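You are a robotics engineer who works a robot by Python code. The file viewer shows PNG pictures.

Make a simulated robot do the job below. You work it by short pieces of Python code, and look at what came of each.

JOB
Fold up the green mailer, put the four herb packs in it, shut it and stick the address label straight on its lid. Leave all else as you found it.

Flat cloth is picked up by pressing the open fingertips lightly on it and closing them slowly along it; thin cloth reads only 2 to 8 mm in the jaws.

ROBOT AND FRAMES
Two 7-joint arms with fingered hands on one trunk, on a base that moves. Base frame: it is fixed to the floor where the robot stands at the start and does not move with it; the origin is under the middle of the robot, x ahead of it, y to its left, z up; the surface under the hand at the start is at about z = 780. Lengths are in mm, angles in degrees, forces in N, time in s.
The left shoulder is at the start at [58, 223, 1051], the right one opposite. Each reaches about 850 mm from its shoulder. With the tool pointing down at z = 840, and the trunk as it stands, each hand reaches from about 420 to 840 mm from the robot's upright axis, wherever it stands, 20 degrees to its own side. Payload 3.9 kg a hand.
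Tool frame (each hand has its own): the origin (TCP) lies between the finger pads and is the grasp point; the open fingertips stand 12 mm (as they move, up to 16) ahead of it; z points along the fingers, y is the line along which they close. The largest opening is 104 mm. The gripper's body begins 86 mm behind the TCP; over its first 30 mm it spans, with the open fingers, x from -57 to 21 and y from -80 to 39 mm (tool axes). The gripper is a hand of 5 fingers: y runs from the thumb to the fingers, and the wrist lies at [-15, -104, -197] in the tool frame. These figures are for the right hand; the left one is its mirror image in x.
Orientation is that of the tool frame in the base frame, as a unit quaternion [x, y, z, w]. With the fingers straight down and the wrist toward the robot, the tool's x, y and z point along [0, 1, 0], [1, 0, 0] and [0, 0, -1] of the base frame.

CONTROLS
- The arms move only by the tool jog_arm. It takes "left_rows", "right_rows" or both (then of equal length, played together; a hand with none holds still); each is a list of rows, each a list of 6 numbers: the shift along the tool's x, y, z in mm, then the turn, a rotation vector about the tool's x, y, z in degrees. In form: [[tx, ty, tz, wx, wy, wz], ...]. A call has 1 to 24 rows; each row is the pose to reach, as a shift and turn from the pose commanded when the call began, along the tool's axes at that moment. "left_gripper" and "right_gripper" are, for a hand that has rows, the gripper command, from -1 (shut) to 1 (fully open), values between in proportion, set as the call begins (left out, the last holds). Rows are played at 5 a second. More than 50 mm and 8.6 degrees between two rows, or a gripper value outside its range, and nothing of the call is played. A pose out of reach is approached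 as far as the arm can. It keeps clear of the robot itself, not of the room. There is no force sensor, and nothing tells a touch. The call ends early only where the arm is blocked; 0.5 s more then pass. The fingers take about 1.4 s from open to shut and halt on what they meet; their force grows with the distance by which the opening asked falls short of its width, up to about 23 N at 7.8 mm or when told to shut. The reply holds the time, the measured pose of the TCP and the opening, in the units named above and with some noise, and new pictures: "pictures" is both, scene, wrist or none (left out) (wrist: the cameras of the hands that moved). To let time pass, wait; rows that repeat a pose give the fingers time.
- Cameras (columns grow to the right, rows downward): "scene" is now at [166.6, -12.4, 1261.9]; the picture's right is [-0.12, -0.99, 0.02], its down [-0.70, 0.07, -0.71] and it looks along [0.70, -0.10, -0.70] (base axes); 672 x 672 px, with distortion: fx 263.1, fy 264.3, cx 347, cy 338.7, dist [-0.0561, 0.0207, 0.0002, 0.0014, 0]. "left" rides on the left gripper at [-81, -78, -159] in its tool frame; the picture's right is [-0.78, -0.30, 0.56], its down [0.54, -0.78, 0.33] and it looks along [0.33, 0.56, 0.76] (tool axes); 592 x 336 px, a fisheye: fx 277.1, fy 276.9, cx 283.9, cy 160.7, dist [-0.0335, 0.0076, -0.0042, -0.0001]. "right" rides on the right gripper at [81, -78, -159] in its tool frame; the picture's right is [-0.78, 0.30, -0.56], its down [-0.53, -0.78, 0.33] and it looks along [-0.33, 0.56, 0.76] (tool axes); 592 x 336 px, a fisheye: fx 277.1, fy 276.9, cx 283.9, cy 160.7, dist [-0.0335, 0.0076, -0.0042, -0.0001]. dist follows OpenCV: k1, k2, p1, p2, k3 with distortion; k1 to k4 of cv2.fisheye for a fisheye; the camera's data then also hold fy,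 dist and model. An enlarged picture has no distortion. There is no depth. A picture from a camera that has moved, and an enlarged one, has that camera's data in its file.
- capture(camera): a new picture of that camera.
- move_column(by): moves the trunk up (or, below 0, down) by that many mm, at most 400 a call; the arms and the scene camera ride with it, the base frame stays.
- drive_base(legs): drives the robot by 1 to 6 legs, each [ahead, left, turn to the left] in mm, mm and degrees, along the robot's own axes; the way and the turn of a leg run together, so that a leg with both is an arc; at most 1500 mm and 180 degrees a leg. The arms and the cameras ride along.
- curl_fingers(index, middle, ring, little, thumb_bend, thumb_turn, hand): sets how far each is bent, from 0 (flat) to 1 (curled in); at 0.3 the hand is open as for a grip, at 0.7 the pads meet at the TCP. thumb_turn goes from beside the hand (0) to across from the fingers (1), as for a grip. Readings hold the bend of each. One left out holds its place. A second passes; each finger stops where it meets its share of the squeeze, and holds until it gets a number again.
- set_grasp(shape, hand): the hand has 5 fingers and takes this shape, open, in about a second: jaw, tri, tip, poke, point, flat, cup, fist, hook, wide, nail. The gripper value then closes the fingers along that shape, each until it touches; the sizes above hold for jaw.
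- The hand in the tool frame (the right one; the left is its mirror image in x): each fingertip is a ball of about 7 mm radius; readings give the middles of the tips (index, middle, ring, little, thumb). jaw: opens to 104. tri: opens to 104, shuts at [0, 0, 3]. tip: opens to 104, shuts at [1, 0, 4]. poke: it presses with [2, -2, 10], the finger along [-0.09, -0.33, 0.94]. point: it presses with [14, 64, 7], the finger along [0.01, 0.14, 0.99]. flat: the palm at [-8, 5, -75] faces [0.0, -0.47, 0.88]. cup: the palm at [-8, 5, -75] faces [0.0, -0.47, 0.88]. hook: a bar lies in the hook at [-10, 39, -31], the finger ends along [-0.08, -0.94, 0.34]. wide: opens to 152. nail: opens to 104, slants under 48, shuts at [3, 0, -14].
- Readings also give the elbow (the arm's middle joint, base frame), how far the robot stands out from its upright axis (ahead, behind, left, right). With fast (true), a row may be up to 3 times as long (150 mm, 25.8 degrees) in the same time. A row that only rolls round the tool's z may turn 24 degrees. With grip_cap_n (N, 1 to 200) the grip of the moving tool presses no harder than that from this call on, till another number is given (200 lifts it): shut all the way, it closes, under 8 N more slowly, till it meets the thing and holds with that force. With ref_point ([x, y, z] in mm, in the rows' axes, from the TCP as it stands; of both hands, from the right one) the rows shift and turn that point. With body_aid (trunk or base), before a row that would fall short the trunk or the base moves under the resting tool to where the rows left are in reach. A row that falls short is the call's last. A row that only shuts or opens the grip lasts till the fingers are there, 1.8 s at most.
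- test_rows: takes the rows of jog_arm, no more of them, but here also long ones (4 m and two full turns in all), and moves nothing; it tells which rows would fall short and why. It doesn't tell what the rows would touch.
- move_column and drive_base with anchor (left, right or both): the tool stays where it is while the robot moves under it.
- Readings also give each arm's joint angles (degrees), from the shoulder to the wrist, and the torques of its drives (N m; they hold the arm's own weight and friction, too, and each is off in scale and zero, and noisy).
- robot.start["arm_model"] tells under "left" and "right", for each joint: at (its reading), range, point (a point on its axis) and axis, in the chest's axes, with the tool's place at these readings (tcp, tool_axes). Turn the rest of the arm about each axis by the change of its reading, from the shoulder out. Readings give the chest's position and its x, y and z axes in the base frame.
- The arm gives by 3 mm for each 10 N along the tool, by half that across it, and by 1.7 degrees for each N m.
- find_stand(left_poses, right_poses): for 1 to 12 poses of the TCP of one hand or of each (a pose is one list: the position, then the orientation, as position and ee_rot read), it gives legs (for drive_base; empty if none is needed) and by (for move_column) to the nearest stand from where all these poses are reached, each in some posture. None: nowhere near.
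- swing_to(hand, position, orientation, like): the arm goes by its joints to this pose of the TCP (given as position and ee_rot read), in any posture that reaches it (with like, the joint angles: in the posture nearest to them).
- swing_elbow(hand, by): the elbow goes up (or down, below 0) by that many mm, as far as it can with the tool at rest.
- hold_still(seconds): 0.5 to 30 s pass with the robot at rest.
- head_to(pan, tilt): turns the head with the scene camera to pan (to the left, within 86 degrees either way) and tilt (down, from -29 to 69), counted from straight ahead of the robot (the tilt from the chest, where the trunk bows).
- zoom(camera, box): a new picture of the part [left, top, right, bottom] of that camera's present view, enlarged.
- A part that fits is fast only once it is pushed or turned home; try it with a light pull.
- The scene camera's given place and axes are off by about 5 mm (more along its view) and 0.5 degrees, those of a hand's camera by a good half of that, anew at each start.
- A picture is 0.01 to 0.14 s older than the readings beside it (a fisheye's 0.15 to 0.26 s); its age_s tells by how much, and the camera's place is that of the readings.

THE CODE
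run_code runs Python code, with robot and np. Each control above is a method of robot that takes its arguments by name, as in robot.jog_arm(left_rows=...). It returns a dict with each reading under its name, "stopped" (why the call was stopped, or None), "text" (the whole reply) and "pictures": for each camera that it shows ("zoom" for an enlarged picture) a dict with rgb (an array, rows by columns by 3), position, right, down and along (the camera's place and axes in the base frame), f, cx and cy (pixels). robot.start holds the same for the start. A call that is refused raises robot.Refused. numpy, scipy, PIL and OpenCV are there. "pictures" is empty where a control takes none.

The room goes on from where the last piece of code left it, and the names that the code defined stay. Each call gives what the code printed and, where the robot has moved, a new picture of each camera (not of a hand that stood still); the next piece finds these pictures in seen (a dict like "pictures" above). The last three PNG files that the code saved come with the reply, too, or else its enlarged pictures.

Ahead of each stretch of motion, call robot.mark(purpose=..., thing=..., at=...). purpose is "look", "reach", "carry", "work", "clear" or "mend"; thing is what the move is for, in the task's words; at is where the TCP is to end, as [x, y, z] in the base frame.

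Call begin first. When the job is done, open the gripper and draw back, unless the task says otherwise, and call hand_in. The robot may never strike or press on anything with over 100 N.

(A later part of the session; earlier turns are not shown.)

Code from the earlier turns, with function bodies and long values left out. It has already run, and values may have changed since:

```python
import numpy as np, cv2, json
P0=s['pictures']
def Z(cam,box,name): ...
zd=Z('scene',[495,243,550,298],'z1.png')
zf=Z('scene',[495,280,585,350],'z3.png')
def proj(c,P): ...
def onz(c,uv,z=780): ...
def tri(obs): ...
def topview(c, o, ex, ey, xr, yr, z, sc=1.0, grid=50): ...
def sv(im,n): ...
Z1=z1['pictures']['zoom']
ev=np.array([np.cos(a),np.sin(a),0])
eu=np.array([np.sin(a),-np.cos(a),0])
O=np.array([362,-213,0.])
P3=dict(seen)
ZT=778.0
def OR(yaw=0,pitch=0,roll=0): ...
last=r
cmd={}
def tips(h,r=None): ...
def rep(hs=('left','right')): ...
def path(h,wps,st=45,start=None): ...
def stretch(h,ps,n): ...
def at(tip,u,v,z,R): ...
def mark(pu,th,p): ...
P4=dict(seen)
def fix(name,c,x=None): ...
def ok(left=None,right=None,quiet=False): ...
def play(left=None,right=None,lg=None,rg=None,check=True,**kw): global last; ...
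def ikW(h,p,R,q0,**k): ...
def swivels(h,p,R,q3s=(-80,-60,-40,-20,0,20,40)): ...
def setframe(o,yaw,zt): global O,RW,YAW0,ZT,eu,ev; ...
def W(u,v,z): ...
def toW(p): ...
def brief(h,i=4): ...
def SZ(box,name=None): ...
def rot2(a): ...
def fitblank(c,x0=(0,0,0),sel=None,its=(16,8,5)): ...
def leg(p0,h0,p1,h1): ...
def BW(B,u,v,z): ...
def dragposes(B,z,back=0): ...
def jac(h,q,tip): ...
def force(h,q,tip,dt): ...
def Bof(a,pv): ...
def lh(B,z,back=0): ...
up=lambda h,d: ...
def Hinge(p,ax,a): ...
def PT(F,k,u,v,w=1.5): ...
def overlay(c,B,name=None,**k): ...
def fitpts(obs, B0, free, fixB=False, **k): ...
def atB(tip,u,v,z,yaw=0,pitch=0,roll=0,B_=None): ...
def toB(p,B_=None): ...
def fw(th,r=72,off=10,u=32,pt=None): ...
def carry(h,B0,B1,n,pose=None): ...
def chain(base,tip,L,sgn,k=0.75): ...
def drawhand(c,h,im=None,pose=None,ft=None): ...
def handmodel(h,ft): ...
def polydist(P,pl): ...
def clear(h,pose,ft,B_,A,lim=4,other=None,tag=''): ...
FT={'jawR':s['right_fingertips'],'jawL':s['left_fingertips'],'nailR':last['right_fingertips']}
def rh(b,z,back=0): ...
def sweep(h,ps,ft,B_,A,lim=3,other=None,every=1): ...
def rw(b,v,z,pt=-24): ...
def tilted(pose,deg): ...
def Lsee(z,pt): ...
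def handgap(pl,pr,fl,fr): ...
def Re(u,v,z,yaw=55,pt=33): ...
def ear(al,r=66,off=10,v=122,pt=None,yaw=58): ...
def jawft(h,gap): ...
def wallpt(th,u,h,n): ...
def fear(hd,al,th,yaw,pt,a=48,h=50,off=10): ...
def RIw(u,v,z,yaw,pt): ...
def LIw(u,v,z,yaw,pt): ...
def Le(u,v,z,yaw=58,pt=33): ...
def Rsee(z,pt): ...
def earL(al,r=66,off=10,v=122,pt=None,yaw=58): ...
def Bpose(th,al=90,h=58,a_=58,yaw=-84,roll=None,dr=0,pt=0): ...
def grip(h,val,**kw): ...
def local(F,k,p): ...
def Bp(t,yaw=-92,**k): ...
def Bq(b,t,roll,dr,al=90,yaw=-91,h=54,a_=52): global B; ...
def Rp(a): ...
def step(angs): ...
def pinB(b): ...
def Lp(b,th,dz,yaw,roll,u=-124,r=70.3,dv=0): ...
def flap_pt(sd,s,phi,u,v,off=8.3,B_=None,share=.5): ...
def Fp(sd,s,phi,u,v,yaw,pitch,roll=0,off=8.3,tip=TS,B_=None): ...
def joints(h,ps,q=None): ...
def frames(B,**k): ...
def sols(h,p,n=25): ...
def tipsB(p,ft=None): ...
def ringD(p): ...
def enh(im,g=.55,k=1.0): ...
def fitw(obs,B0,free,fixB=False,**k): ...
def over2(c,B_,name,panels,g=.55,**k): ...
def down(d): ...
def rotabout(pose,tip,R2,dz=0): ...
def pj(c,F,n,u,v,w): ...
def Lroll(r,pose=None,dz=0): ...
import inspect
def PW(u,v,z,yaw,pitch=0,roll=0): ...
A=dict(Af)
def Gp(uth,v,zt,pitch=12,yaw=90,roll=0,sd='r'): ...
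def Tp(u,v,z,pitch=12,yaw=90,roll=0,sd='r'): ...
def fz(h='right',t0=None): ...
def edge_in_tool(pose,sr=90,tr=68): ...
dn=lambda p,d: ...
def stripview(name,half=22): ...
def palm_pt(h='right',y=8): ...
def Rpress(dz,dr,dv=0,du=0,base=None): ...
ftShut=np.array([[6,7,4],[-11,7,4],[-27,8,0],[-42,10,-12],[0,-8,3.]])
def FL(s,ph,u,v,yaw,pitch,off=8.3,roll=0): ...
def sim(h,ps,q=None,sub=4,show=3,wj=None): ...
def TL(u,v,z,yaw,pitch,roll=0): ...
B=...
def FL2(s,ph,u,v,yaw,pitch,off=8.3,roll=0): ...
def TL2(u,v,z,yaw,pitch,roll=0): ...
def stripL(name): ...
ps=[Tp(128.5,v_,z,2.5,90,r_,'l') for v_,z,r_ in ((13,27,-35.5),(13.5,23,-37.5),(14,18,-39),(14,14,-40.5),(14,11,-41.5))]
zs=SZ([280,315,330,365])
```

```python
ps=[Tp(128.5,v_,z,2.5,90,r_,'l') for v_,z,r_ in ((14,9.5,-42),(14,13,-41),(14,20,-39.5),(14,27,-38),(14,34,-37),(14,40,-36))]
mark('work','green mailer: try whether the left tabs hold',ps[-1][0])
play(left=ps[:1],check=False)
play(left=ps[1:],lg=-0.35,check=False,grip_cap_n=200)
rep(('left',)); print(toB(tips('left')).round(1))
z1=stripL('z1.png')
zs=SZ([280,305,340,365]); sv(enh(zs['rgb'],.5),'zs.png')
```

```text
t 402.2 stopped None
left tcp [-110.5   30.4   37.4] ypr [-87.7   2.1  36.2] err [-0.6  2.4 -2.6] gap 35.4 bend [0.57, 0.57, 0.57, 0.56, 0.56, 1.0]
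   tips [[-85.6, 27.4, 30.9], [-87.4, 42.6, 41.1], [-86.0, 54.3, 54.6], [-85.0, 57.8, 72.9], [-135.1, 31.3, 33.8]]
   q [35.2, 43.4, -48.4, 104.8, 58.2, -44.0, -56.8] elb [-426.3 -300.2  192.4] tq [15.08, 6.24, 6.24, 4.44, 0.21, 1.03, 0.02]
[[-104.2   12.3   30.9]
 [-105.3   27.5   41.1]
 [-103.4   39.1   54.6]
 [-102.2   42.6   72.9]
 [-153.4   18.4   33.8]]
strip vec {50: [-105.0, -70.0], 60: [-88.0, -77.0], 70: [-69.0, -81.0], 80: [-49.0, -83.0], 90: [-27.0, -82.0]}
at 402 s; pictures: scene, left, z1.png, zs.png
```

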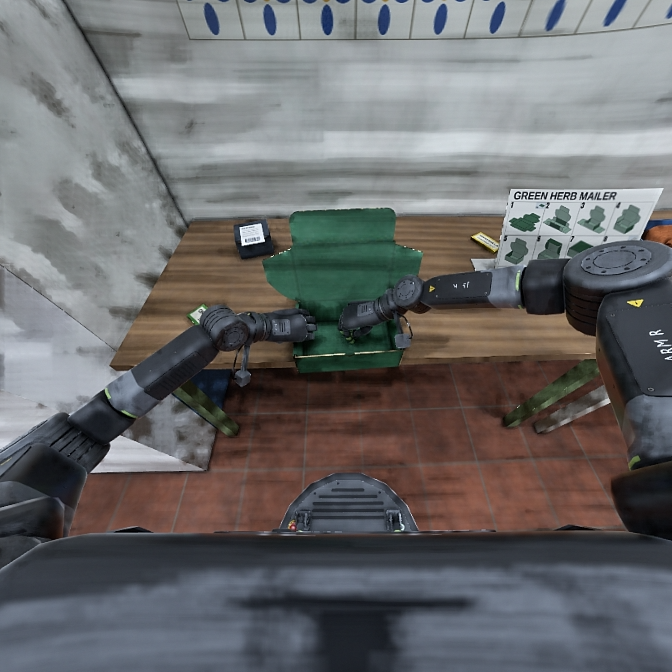

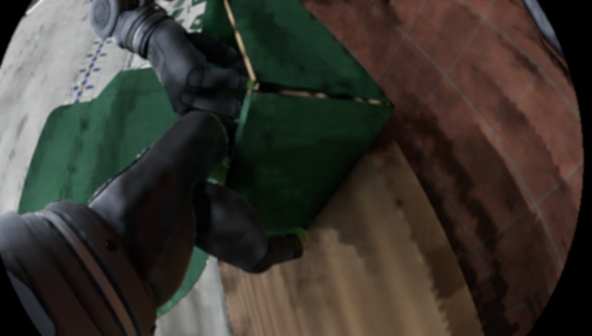

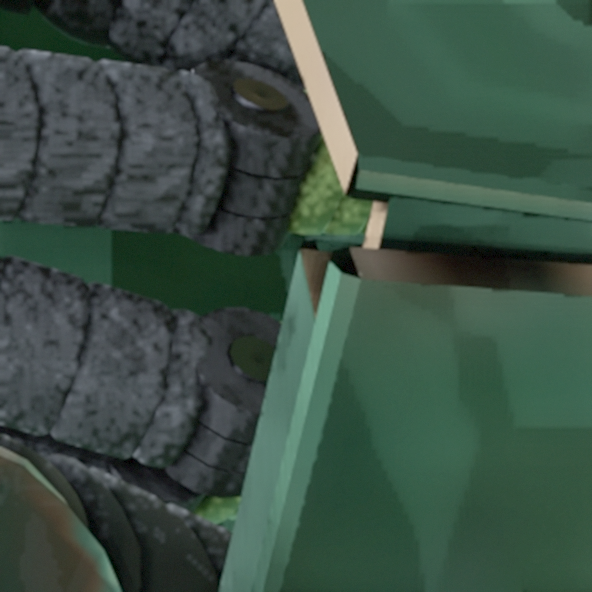

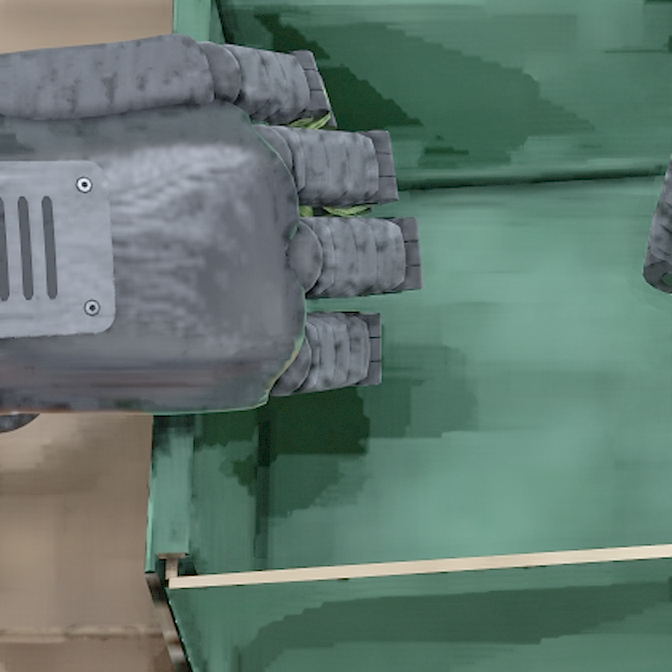

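```python
A.update(sl=90,tl=91,il=89,sr=90,tr=91,ir=89,f=86,b=85,fl=90,bl=90)
za=SZ([455,170,672,330],'za.png'); zb=SZ([500,180,670,260],'zb.png'); zc=SZ([220,205,290,275],'zc.png')
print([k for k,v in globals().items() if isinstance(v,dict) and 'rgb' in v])
```

```text
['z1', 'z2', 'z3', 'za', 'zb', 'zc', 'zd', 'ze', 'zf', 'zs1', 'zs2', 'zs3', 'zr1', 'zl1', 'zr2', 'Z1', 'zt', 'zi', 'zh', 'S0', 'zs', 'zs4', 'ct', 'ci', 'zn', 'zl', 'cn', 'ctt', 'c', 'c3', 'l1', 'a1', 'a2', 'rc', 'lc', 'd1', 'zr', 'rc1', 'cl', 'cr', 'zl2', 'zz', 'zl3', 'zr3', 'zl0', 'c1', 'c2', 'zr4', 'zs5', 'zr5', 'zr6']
at 402 s; pictures: za.png, zb.png, zc.png
```

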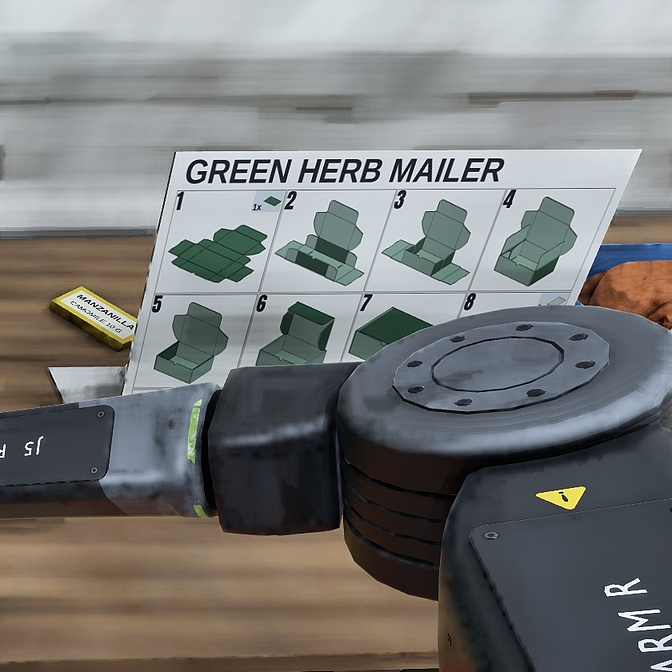

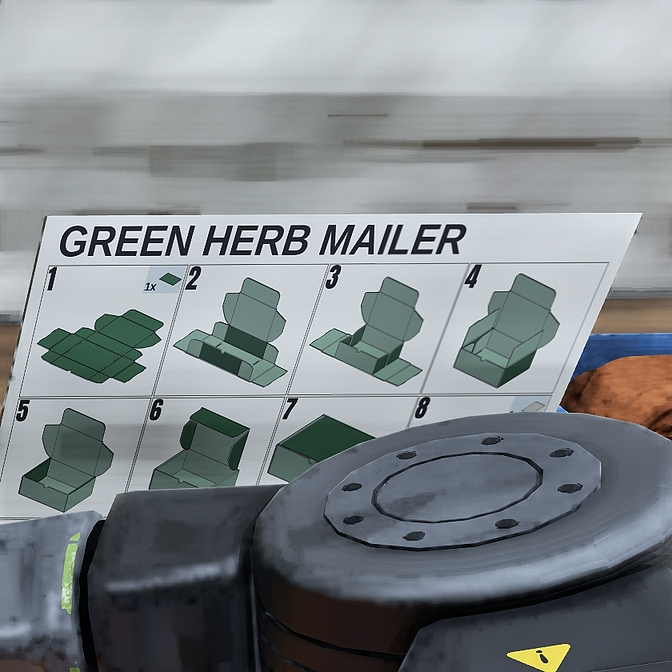

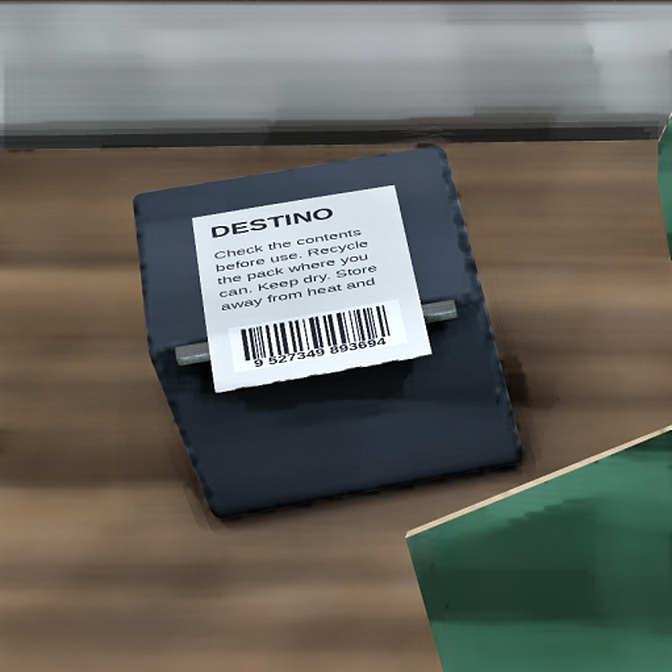

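```python
S0=robot.start['pictures']['scene']; print(toW(S0['position']))
ims=[]
for k in ['S0','zd','ze','zf','zs1','zr1','zl1','zr2','Z1','zt','zi','zh','ct','ci','zn','cn','ctt','rc','lc','d1']:
    v=globals()[k]; im=cv2.resize(v['rgb'],(300,300)).copy(); cv2.putText(im,k,(5,20),cv2.FONT_HERSHEY_SIMPLEX,.7,(255,255,0),2); ims.append(im); print(k,toW(v['position']).round())
sv(np.vstack([np.hstack(ims[i:i+5]) for i in range(0,20,5)]),'all.png')
sv(cv2.resize(S0['rgb'],None,fx=2,fy=2,interpolation=cv2.INTER_CUBIC),'S0.png')
```

```text
[-169.2  -79.2  482.6]
S0 [-169.  -79.  483.]
zd [-111.  -85.  482.]
ze [-111.  -85.  482.]
zf [-111.  -85.  482.]
zs1 [-111.  -85.  482.]
zr1 [125.  51. 194.]
zl1 [-178. -144.   72.]
zr2 [ 66.  68. 167.]
Z1 [-169.  -79.  483.]
zt [  20. -204.  160.]
zi [ 45. -39. 319.]
zh [-111.  -85.  482.]
ct [ -76. -131. -939.]
ci [ -76. -134. -939.]
zn [-110.  -55.  148.]
cn [-111.  -54.  148.]
ctt [-111.  -54.  148.]
rc [ 160. -272.  183.]
lc [-100. -191.  179.]
d1 [   7. -390.  593.]
at 402 s; pictures: all.png, S0.png
```

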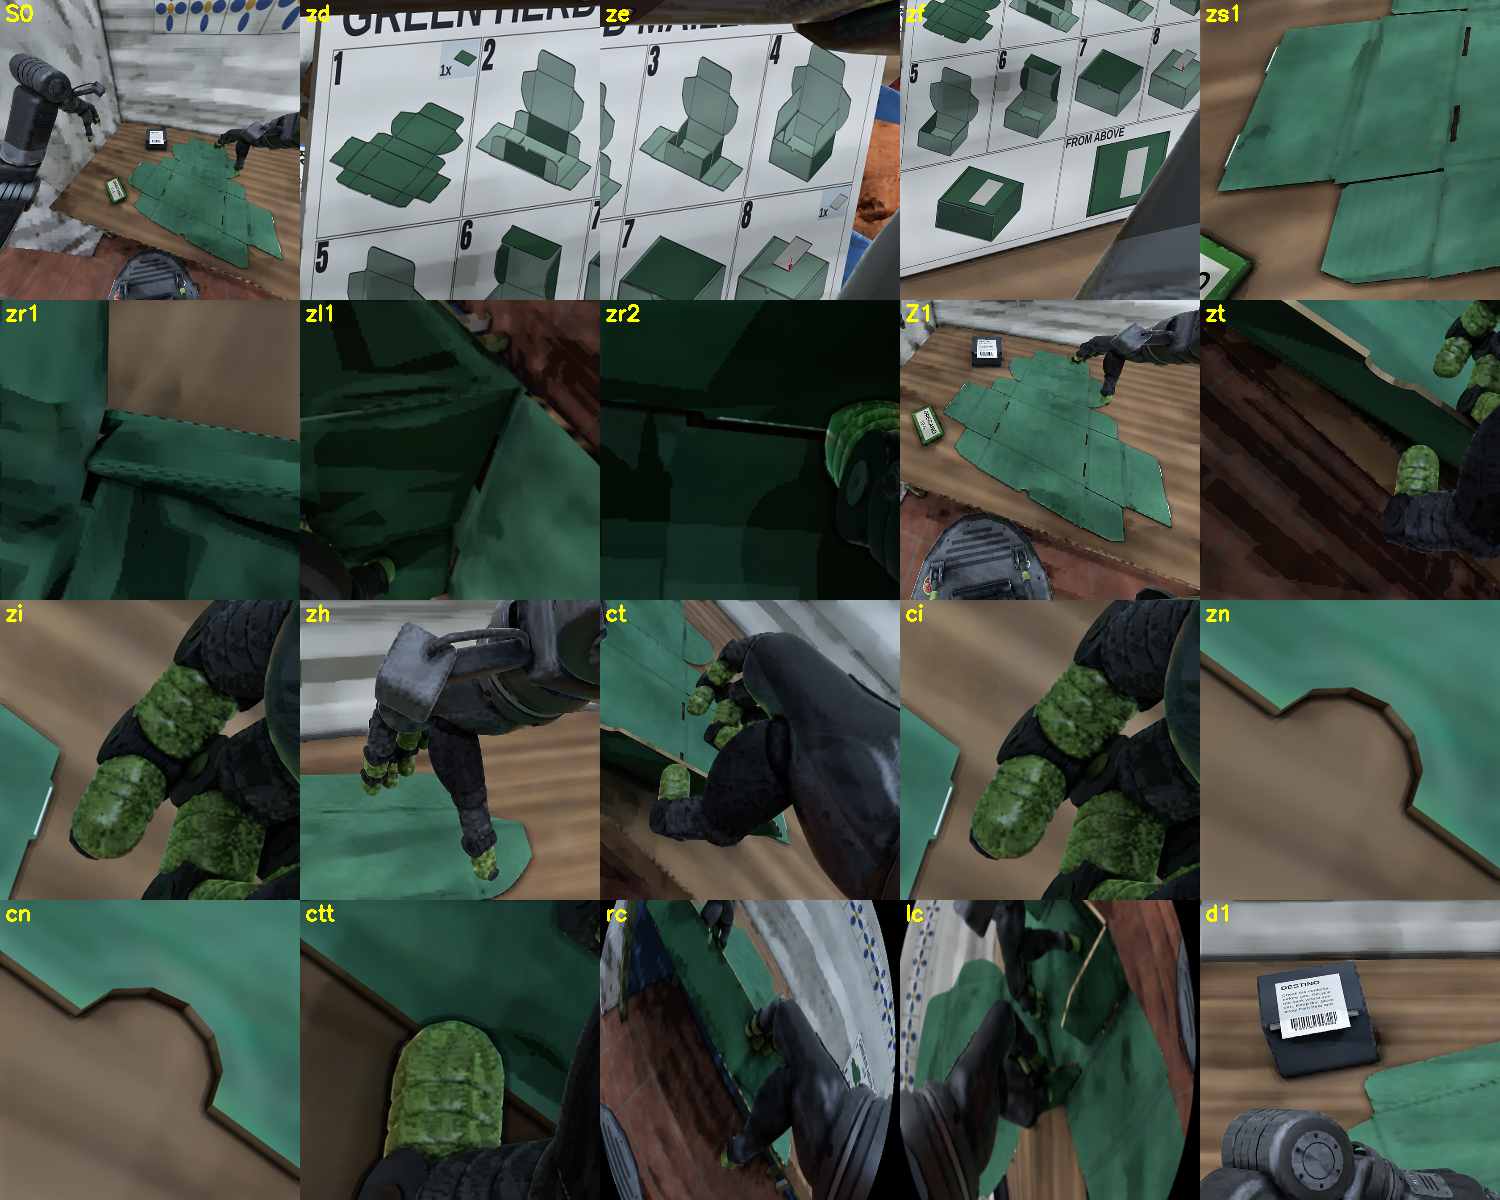

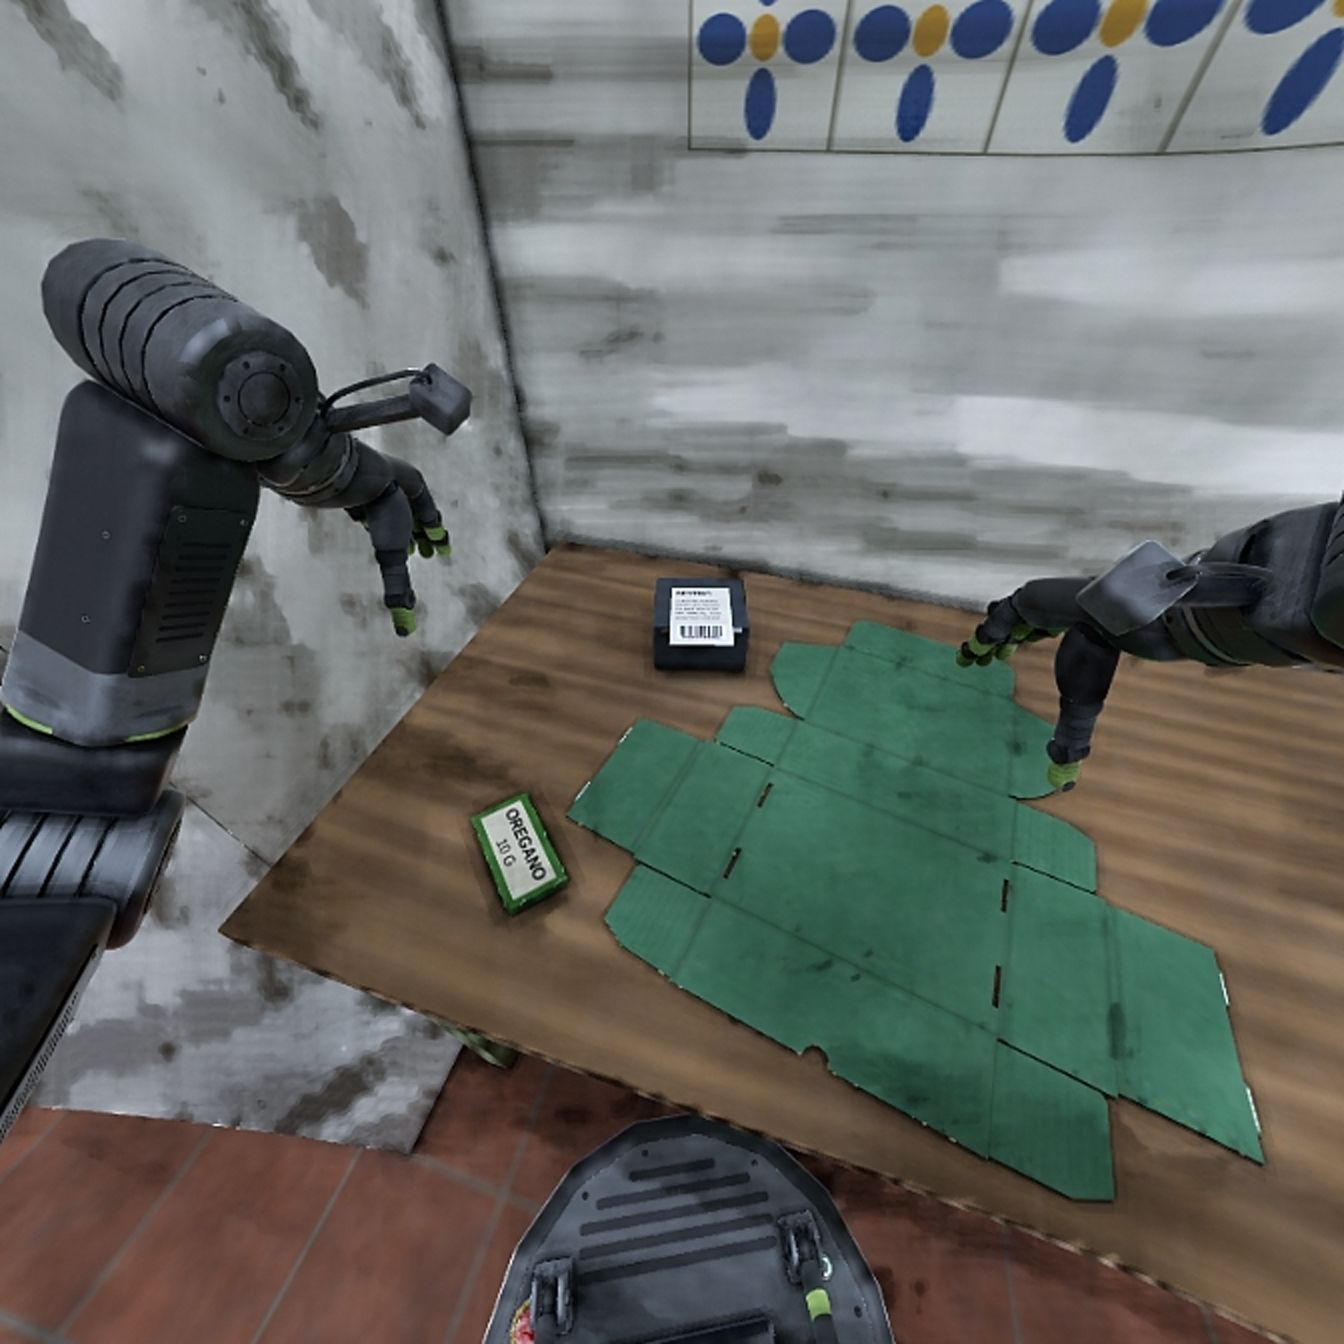

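```python
print(toW([0,0,ZT]),toW([-270.6,-19.7,ZT]))
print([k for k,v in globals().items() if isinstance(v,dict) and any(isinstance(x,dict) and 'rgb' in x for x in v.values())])
ims=[]
for k in ['P0','P1','P2','P3','P4']:
    v=globals()[k]
    if isinstance(v,dict):
        for kk,c_ in (v.items() if 'rgb' not in v else [('',v)]):
            if isinstance(c_,dict) and 'rgb' in c_:
                print(k,kk,toW(c_['position']).round(),c_['rgb'].shape)
                if kk=='scene': ims.append(c_['rgb'])
if ims: sv(np.hstack(ims[:3]),'old.png')
sv(np.hstack([zd['rgb'],zf['rgb']]),'card.png')
```

```text
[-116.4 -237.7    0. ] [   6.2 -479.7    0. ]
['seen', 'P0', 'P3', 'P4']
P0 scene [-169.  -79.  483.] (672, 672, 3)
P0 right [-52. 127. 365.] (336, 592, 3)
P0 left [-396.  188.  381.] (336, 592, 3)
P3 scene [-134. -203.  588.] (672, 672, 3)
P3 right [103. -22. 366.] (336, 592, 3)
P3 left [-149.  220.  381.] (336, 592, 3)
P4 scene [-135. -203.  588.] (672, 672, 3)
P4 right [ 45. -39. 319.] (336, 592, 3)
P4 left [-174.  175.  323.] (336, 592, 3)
at 402 s; pictures: card.png
```

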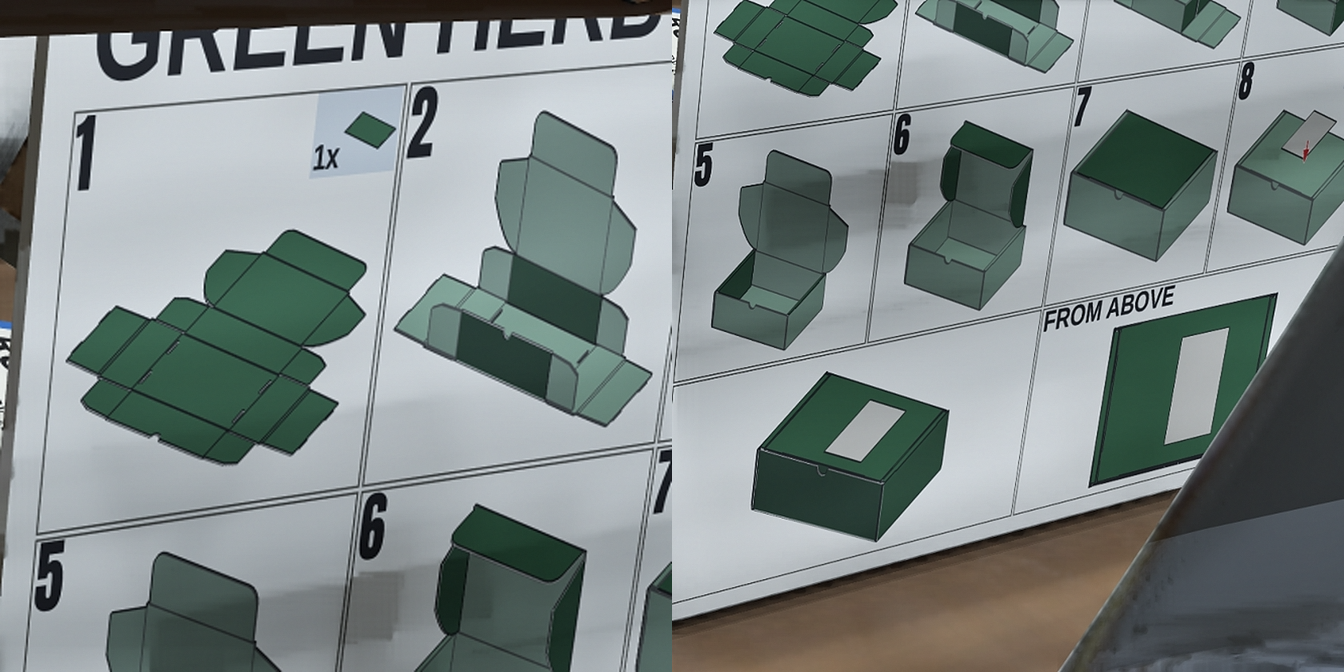

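```python
sv(np.hstack([P3['scene']['rgb'],P4['scene']['rgb']]),'old.png')
sv(np.vstack([np.hstack([P0['right']['rgb'],P3['right']['rgb']]),np.hstack([P0['left']['rgb'],P3['left']['rgb']])]),'oldh.png')
for k in ['P1','P2']:
    v=globals()[k]; print(k,type(v), v.keys() if isinstance(v,dict) else np.shape(v))
zl=fix('left',Z('left',[0,0,330,330],'zl.png'))
```

```text
Traceback (most recent call last):
  File "code235", line 5, in <module>
    v=globals()[k]; print(k,type(v), v.keys() if isinstance(v,dict) else np.shape(v))
                                                                         ~~~~~~~~^^^
ValueError: setting an array element with a sequence. The requested array has an inhomogeneous shape after 3 dimensions. The detected shape was (7, 2, 3) + inhomogeneous part.
at 402 s; pictures: old.png, oldh.png
```

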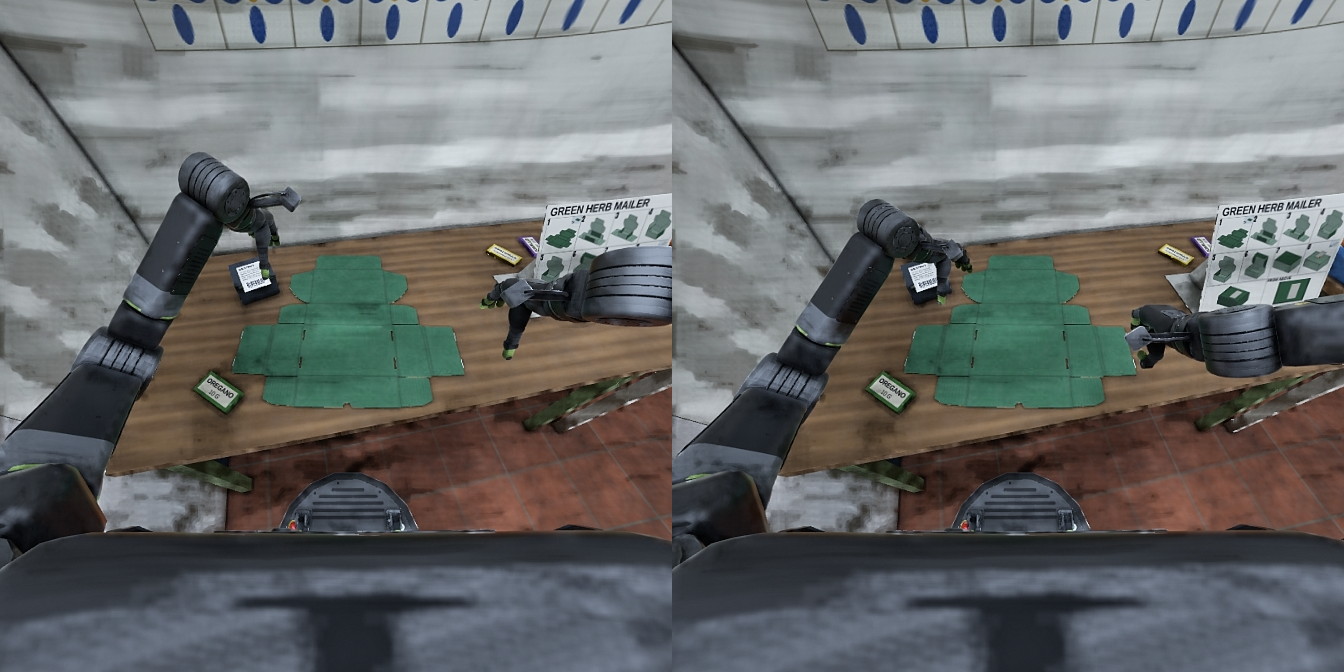

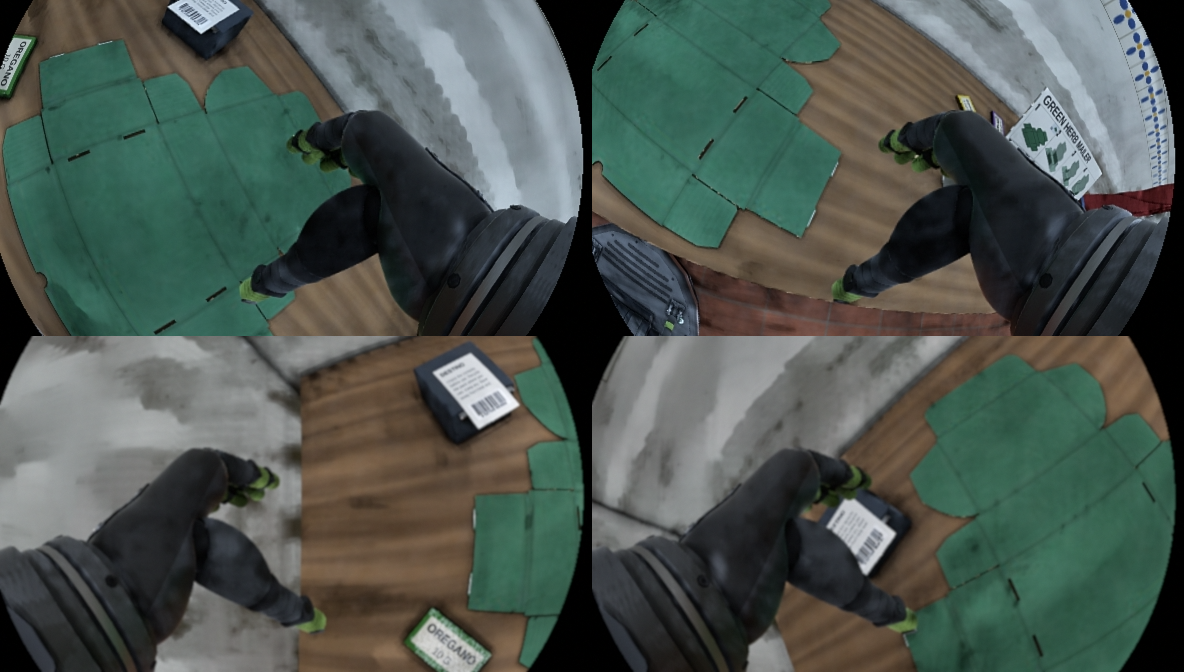

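```python
c4=fix('scene',P4['scene']); cN=fix('scene',robot.capture(camera='scene')['pictures']['scene']); cR=fix('right',P3['right'])
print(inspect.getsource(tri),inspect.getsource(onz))
def T3d(obs):
    r=tri(obs); return toW(r[0] if isinstance(r,tuple) else r).round(), (r[1] if isinstance(r,tuple) else None)
print('TL',T3d([(c4,(546,206)),(cN,(510.5,188.5)),(cR,(1047-592,88))]))
def oz(c,px,z=0): return toW(onz(c,px,ZT+z)).round()
for nm,c_,px in (('BL',c4,(528,316)),('BR',c4,(641,299)),('base BL',c4,(494,277)),('base BL',cN,(471,259)),('BL',cN,(490,295)),('BR',cN,(617,295))): print(nm,oz(c_,px,3))
print('yellow',oz(c4,(503,254),14),oz(cN,(486,241),14),'purple',oz(c4,(531,246),14))
for z_ in (240,260,280,300): print(z_,'TL',oz(cN,(510.5,188.5),z_),'TR',oz(cN,(663,188),z_))
print('blue box',oz(cN,(640,235),60),oz(cN,(633,290),0))
```

```text
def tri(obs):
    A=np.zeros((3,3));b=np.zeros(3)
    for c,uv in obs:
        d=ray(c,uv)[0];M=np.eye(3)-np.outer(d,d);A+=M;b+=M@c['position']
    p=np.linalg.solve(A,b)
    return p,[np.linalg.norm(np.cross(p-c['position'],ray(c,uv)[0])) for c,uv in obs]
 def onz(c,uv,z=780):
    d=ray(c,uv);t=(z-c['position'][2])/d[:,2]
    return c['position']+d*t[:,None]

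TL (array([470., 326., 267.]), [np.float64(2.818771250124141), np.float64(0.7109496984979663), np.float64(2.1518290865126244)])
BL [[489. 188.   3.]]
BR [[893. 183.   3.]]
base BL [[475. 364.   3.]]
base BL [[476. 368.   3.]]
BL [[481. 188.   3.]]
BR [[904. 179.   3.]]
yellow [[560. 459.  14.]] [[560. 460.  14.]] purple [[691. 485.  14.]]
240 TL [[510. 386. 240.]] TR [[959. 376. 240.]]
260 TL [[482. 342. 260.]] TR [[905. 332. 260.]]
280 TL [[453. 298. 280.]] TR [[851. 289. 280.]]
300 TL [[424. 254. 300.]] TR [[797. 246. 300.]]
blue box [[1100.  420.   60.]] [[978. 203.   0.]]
at 402 s; pictures: none, as the robot has not moved
```

```python
print('feet',[oz(cN,px,-ZT) for px in ((507,422),(540,430),(233,433))],'base front',oz(cN,(349,473),-ZT+150),oz(cN,(281,528),-ZT+150),oz(cN,(418,528),-ZT+150))
cS=fix('scene',S0); cZ=fix('scene',Z1) if 'fixed' not in Z1 else Z1
ims=[]
for c_ in (cS,c4,fix('left',P0['left'])):
    im=topview(c_,O,eu,ev,(-490,-310),(30,210),ZT+15,3,20); ims.append(np.array(im))
sv(np.hstack(ims),'oreg.png')
zl=SZ([480,340,672,450],'legs.png')
```

```text
feet [array([[ 872.,   22., -779.]]), array([[1033.,  -28., -779.]]), array([[-571.,   14., -779.]])] base front [[  21. -211. -629.]] [[-248. -397. -629.]] [[ 278. -414. -629.]]
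at 402 s; pictures: oreg.png, legs.png
```

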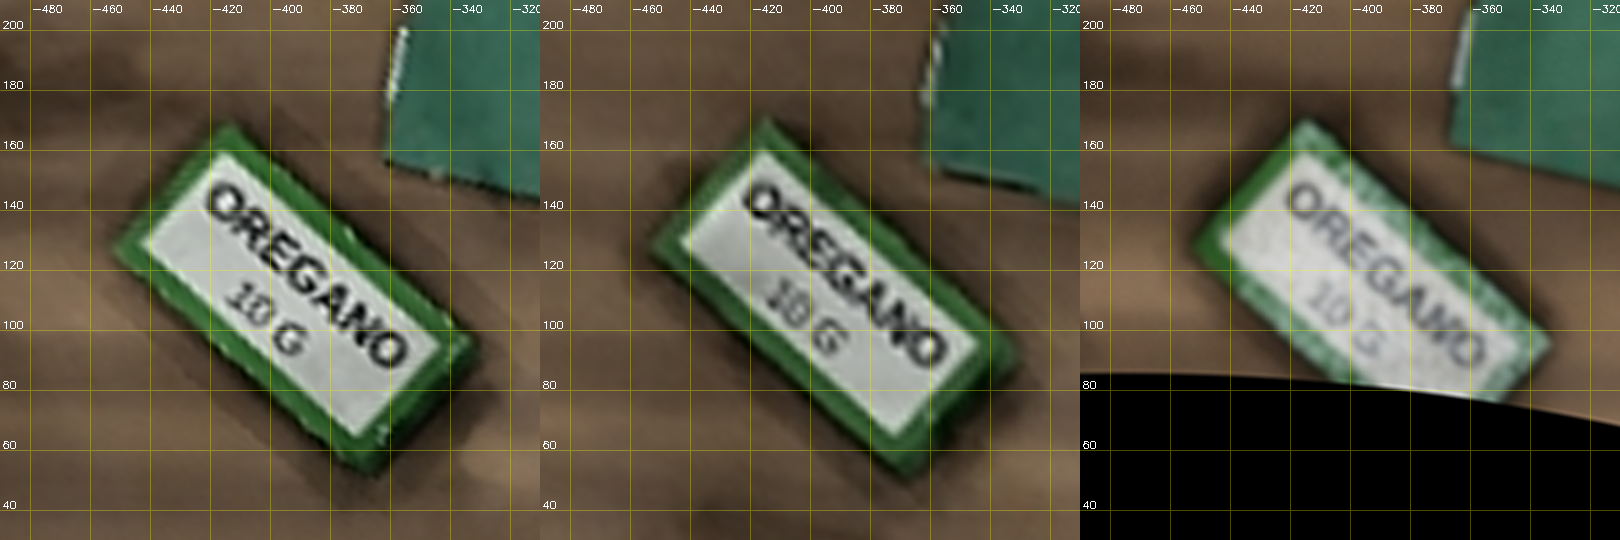

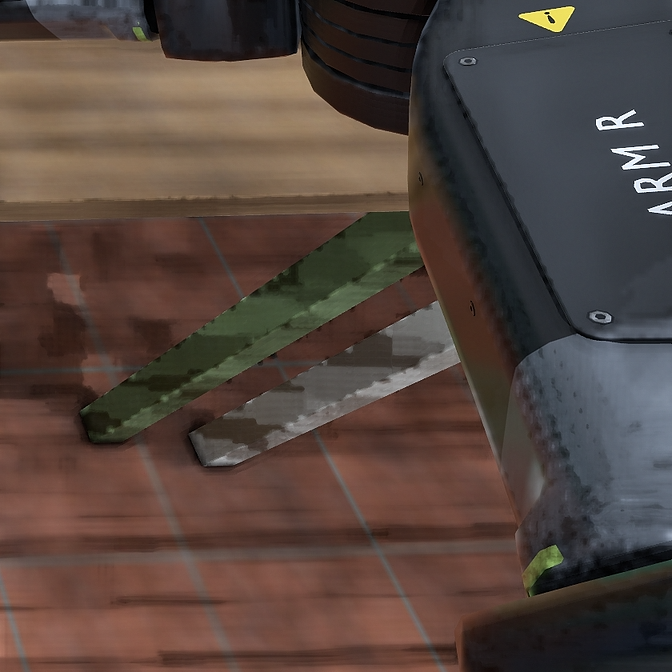

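```python
l1=path('left',[Tp(128,10,80,2,90,-28,'l')+(24,),Tp(132,4,128,2,86,-16,'l')+(26,)])
ORG=np.array([-393.,112.]); yo=-41.5
def PG(c,z,yaw,pitch=0,roll=0,h='left'): return at((3 if h=='left' else -3,0,0),c[0],c[1],z,OR(yaw,pitch,roll))
l2=path('left',[(W(-260,60,120),OR(-62,0,5)),PG(ORG+[6,-3],62,yo),PG(ORG,36,yo)+(28,),PG(ORG,20,yo)+(16,)],start=l1[-1])
p0=cmd['right']; up=(p0[0]+np.array([0,0,7.]),p0[1]); d=W(82,76,0)-W(0,0,0)
r1=[p0,p0,up,up]
r2=[(up[0]+d*t,up[1]) for t in (0.05,.15,.3,.45,.6,.75,.88,.96,1)]
sweep('left',l1,np.array(last['left_fingertips']),B,A,lim=3); sweep('left',l2,FT['jawL'],B,A,lim=6)
print(len(l1),len(l2),ok(left=l1+l2,right=r2))
mark('clear','green mailer: left side wall',l1[-1][0]); play(left=l1,right=stretch('right',r1,len(l1)),check=False)
mark('carry','green mailer: slide it fully onto the table (left hand reaches for the oregano pack)',r2[-1][0])
play(left=l2,right=r2,lg=0.62,check=False); rep()
zl=fix('left',Z('left',[170,60,430,320],'zl.png'))
zs=SZ([290,200,470,380],'zs.png')
```

```text
1 [-186.   39.  124.] littleT-dl:6
2 [-223.   49.  122.] ringM-dl:3 ringD-dl:3
4 10 True
t 406.7 stopped None
left tcp [-391.4  111.5   18. ] ypr [-41.7   0.2   0.2] err [-0.7  1.5 -2. ] gap 82.0 bend [0.38, 0.37, 0.38, 0.41, 0.39, 0.98]
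   tips [[-355.0, 144.4, 13.9], [-367.1, 155.5, 14.8], [-379.2, 167.8, 17.4], [-391.9, 173.0, 31.7], [-424.4, 74.9, 14.5]]
   q [49.4, 45.8, -36.7, 53.8, 84.6, -62.4, -52.7] elb [-435.4 -254.8  240.5] tq [18.71, 10.24, 4.99, 4.22, 0.43, 0.62, 0.04]
right tcp [116.4 101.6  14.8] ypr [83.   8.1 -6.7] err [-2.9  0.2  4.8] gap 0.2 bend [0.72, 0.71, 0.71, 0.71, 0.75, 1.0]
   tips [[115.8, 94.5, 11.2], [112.7, 112.6, 12.9], [116.2, 129.1, 19.2], [117.0, 141.5, 32.2], [112.6, 102.6, 16.4]]
   q [82.6, 25.0, -112.3, 56.0, -30.4, 41.6, 89.7] elb [ 362.3 -165.9  329.4] tq [14.51, 1.39, 2.42, -2.74, -0.43, -0.55, -0.1]
at 407 s; pictures: scene, right, left, zl.png, zs.png
```

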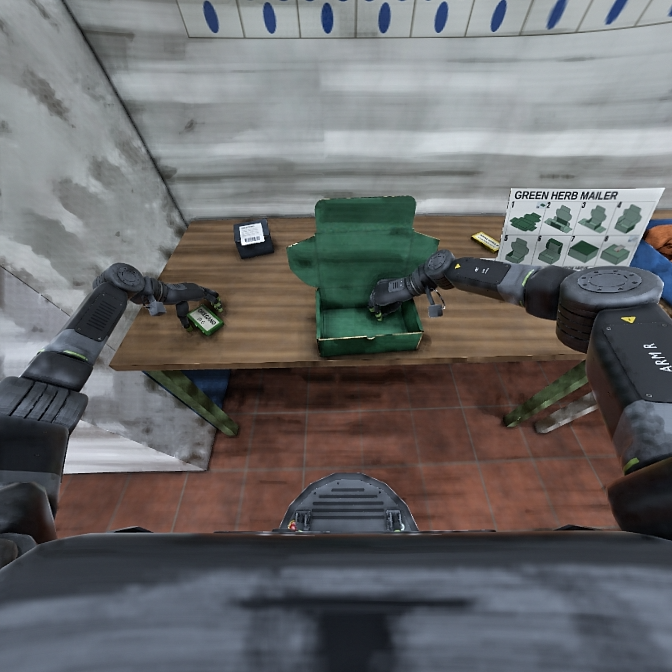

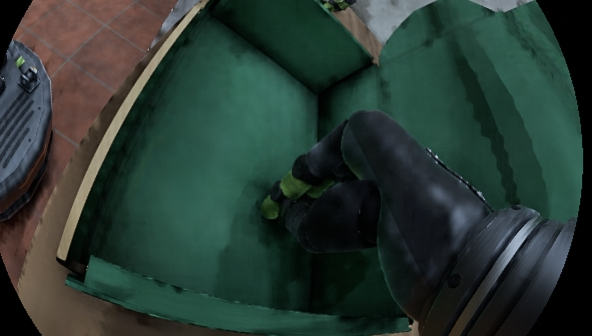

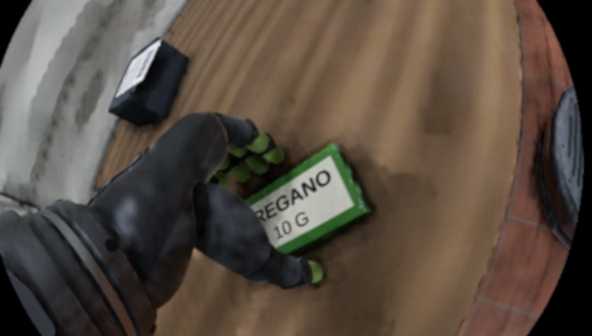

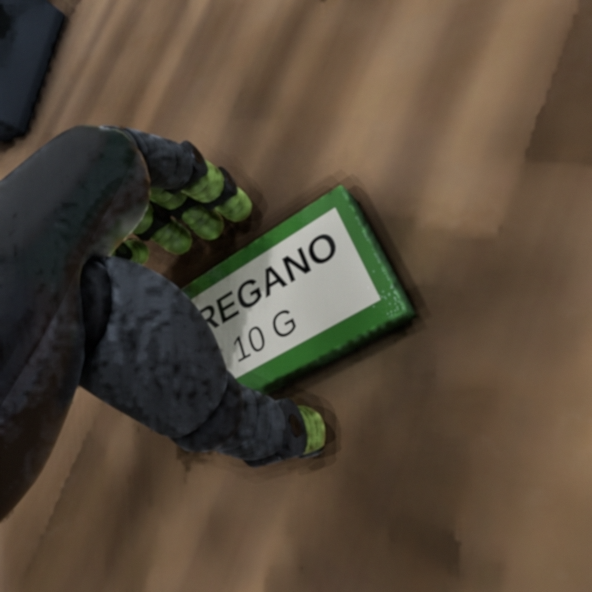

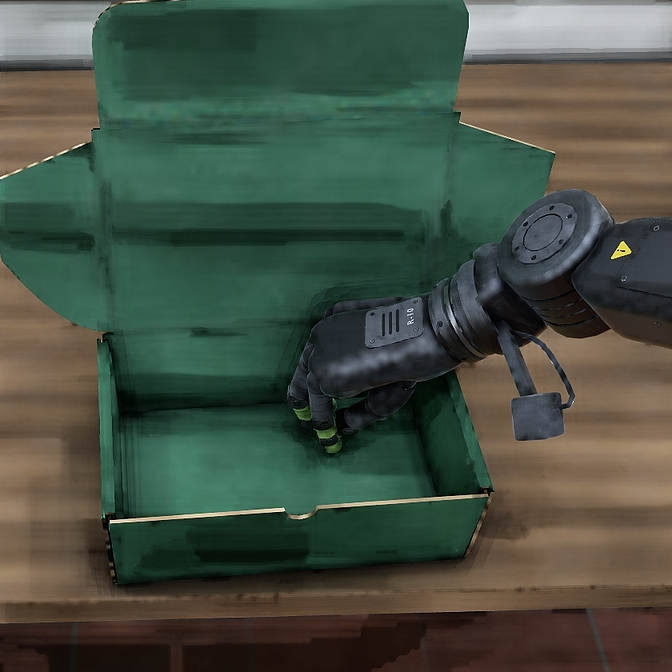

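```python
obs=[(zs,'f',-126,-162.5,0,(110,524)),(zs,'f',126,-162.5,0,(489,497)),(zs,'base',-129,-81.5,0,(115,584)),(zs,'base',129,-81.5,0,(470,556)),(zs,'b',-126,162,3,(104,335)),(zs,'lid',-116,323,3,(93,130)),(zs,'lid',116,323,3,(460,114))]
Bf,Af=fitw(obs,np.array([90,80,2.7]),['f','b'],**dict(A)); B=np.array(Bf); A.update(f=Af['f'],b=Af['b'])
print(toB(tips('right')).round())
for px in ((343,185),(414,313)): print(oz(zl,px,15))
```

```text
B [72.2 67.9  3.2] {'f': 86.8, 'b': 85.1} res mm [0.2 1.5 0.6 2.7 0.5 1.8 0.9]
[[45. 24. 11.]
 [43. 42. 13.]
 [47. 59. 19.]
 [49. 71. 32.]
 [42. 32. 16.]]
[[-335.   92.   15.]]
[[-373.   49.   15.]]
at 407 s; pictures: none, as the robot has not moved
```

```python
ORG=np.array([-393.,110.])
p0=cmd['right']; t0=toW(p0[0])
r1=path('right',[(W(t0[0]-6,t0[1]-12,60),p0[1],30),(W(t0[0]+4,t0[1]-30,135),OR(82,8,-6)),(W(200,20,260),OR(72,8,-4)),(W(285,-40,385),OR(55,8,0))])
sweep('right',r1,ftShut,B,A,lim=5); print(len(r1),ok(right=r1)); q=sim('right',r1,show=4)
for u_,pt_ in ((-38,0),(-38,-5),(-44,-5)):
    p=atB((3,0,0),u_,-4,18,-90,pt_,0); clear('left',p,jawft('left',68),B,A,lim=12,tag=str((u_,pt_))); joints('left',[p])
```

```text
12 True
0 [116.  95.  35.] [83.  7. -5.] [86.0, 26.0, -114.0, 59.0, -31.0, 42.0, 94.0] elb [ 364. -167.  350.]
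4 [142.  59. 166.] [79.  8. -6.] [106.0, 39.0, -120.0, 83.0, -34.0, 39.0, 109.0] elb [ 428. -208.  445.]
8 [221.   5. 291.] [68.  8. -3.] [131.0, 55.0, -128.0, 97.0, -38.0, 46.0, 129.0] elb [ 490. -303.  508.]
11 [285. -40. 385.] [55.  8.  0.] [151.0, 64.0, -133.0, 100.0, -43.0, 58.0, 147.0] elb [ 519. -378.  517.]
(-38, 0) middleT-base:1 thumbT-base:2 indexT-base:2 middleT-table:4 thumbT-table:5 indexT-table:5 ringT-base:5 middleD-base:7 ringT-table:8
[35. 59. 18.] [63.0, 13.0, -68.0, 60.0, 86.0, -62.0, -51.0] 0.0 36.2
(-38, -5) middleT-base:-2 indexT-base:-1 middleT-table:1 ringT-base:1 indexT-table:2 middleD-base:3 indexD-base:4 ringT-table:4 thumbT-base:5
[35. 59. 18.] [66.0, 11.0, -71.0, 59.0, 84.0, -64.0, -47.0] 0.0 34.4
(-44, -5) middleT-base:-2 indexT-base:-1 middleT-table:1 ringT-base:1 indexT-table:2 middleD-base:3 indexD-base:4 ringT-table:4 thumbT-base:5
[29. 58. 18.] [65.0, 12.0, -71.0, 60.0, 84.0, -64.0, -48.0] 0.0 35.4
at 407 s; pictures: scene
```

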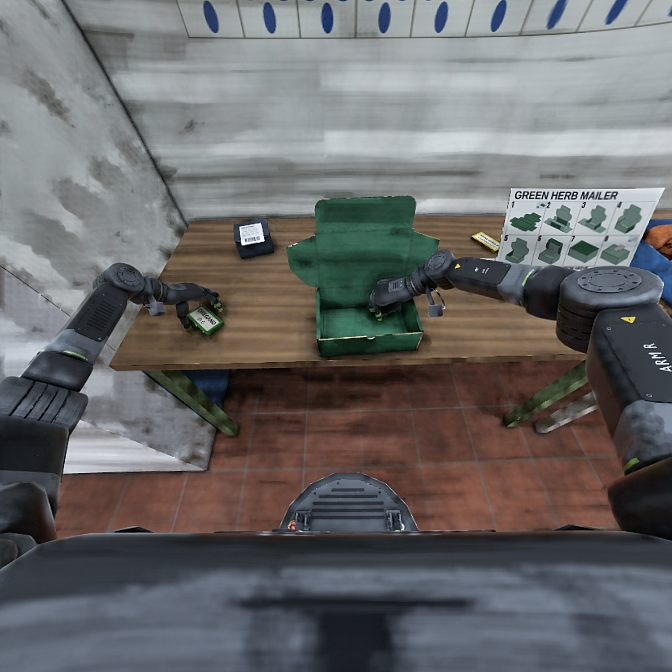

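```python
r1=path('right',[(W(t0[0]-6,t0[1]-12,60),p0[1],30),(W(t0[0]+4,t0[1]-30,135),OR(82,8,-6))])
r2=path('right',[(W(260,-20,230),OR(50,8,-3)),(W(430,-130,350),OR(-15,8,0))],start=r1[-1])
q=sim('right',r1+r2,show=4); print(len(r1),len(r2),ok(right=r1+r2))
lg1=[PG(ORG,17,yo),PG(ORG,16,yo)]+[PG(ORG,16,yo)]*(len(r1)-2)
mark('reach','oregano pack',lg1[-1][0])
play(left=lg1,right=r1,lg=-1,check=False,grip_cap_n=12); rep()
```

```text
0 [116.  95.  35.] [83.  7. -5.] [86.0, 26.0, -114.0, 59.0, -31.0, 42.0, 94.0] elb [ 364. -167.  350.]
4 [151.  53. 154.] [76.  8. -5.] [107.0, 41.0, -123.0, 86.0, -35.0, 34.0, 112.0] elb [ 436. -215.  445.]
8 [260. -20. 230.] [50.  8. -3.] [140.0, 61.0, -147.0, 112.0, -56.0, 28.0, 151.0] elb [ 513. -347.  505.]
12 [336. -69. 283.] [21.  8. -2.] [159.0, 86.0, -147.0, 115.0, -74.0, 51.0, 172.0] elb [ 554. -443.  418.]
16 [ 411. -118.  337.] [-8.  8. -0.] [16.0, 147.0, -30.0, 126.0, -31.0, 13.0, 172.0] elb [ 412. -516.  657.]
17 [ 430. -130.  350.] [-15.   8.   0.] [20.0, 147.0, -34.0, 124.0, -30.0, 16.0, 172.0] elb [ 413. -535.  653.]
right right hand would fall short: row 13, 14, 15, 16, 17, 18 (row 13: joint 6, 7 at its end (1 is at the shoulder); short by 11.0 mm and 3.0 degrees; another posture of the arm reaches the last pose; with body_aid the robot looks for a place from which the rows are in reach)
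4 14 False
t 408.8 stopped None
left tcp [-392.2  108.2   14.9] ypr [-41.7   0.1   0.2] err [-1.5  0.2 -1.1] gap 50.4 bend [0.51, 0.51, 0.52, 0.55, 0.5, 1.0]
   tips [[-366.3, 128.3, 10.8], [-379.2, 139.6, 11.0], [-390.7, 150.5, 15.1], [-404.1, 156.9, 27.2], [-415.1, 81.5, 11.8]]
   q [48.4, 46.5, -36.4, 54.9, 84.8, -62.1, -52.6] elb [-439.3 -264.4  243. ] tq [19.56, 9.21, 5.4, 3.72, 0.43, 0.51, -0.08]
right tcp [124.8  66.9 135.2] ypr [82.9  8.6 -7.7] err [ 1.5 -4.5  0.2] gap 0.2 bend [0.72, 0.7, 0.71, 0.71, 0.73, 1.0]
   tips [[124.4, 60.3, 131.1], [120.8, 80.0, 133.4], [124.6, 94.3, 140.1], [125.6, 106.6, 153.3], [122.2, 68.7, 137.0]]
   q [101.0, 36.2, -118.0, 80.4, -34.2, 37.7, 104.1] elb [ 418.8 -194.1  422.5] tq [16.15, -0.5, 7.13, -2.48, 0.48, -0.27, 0.04]
at 409 s; pictures: scene, right, left
```

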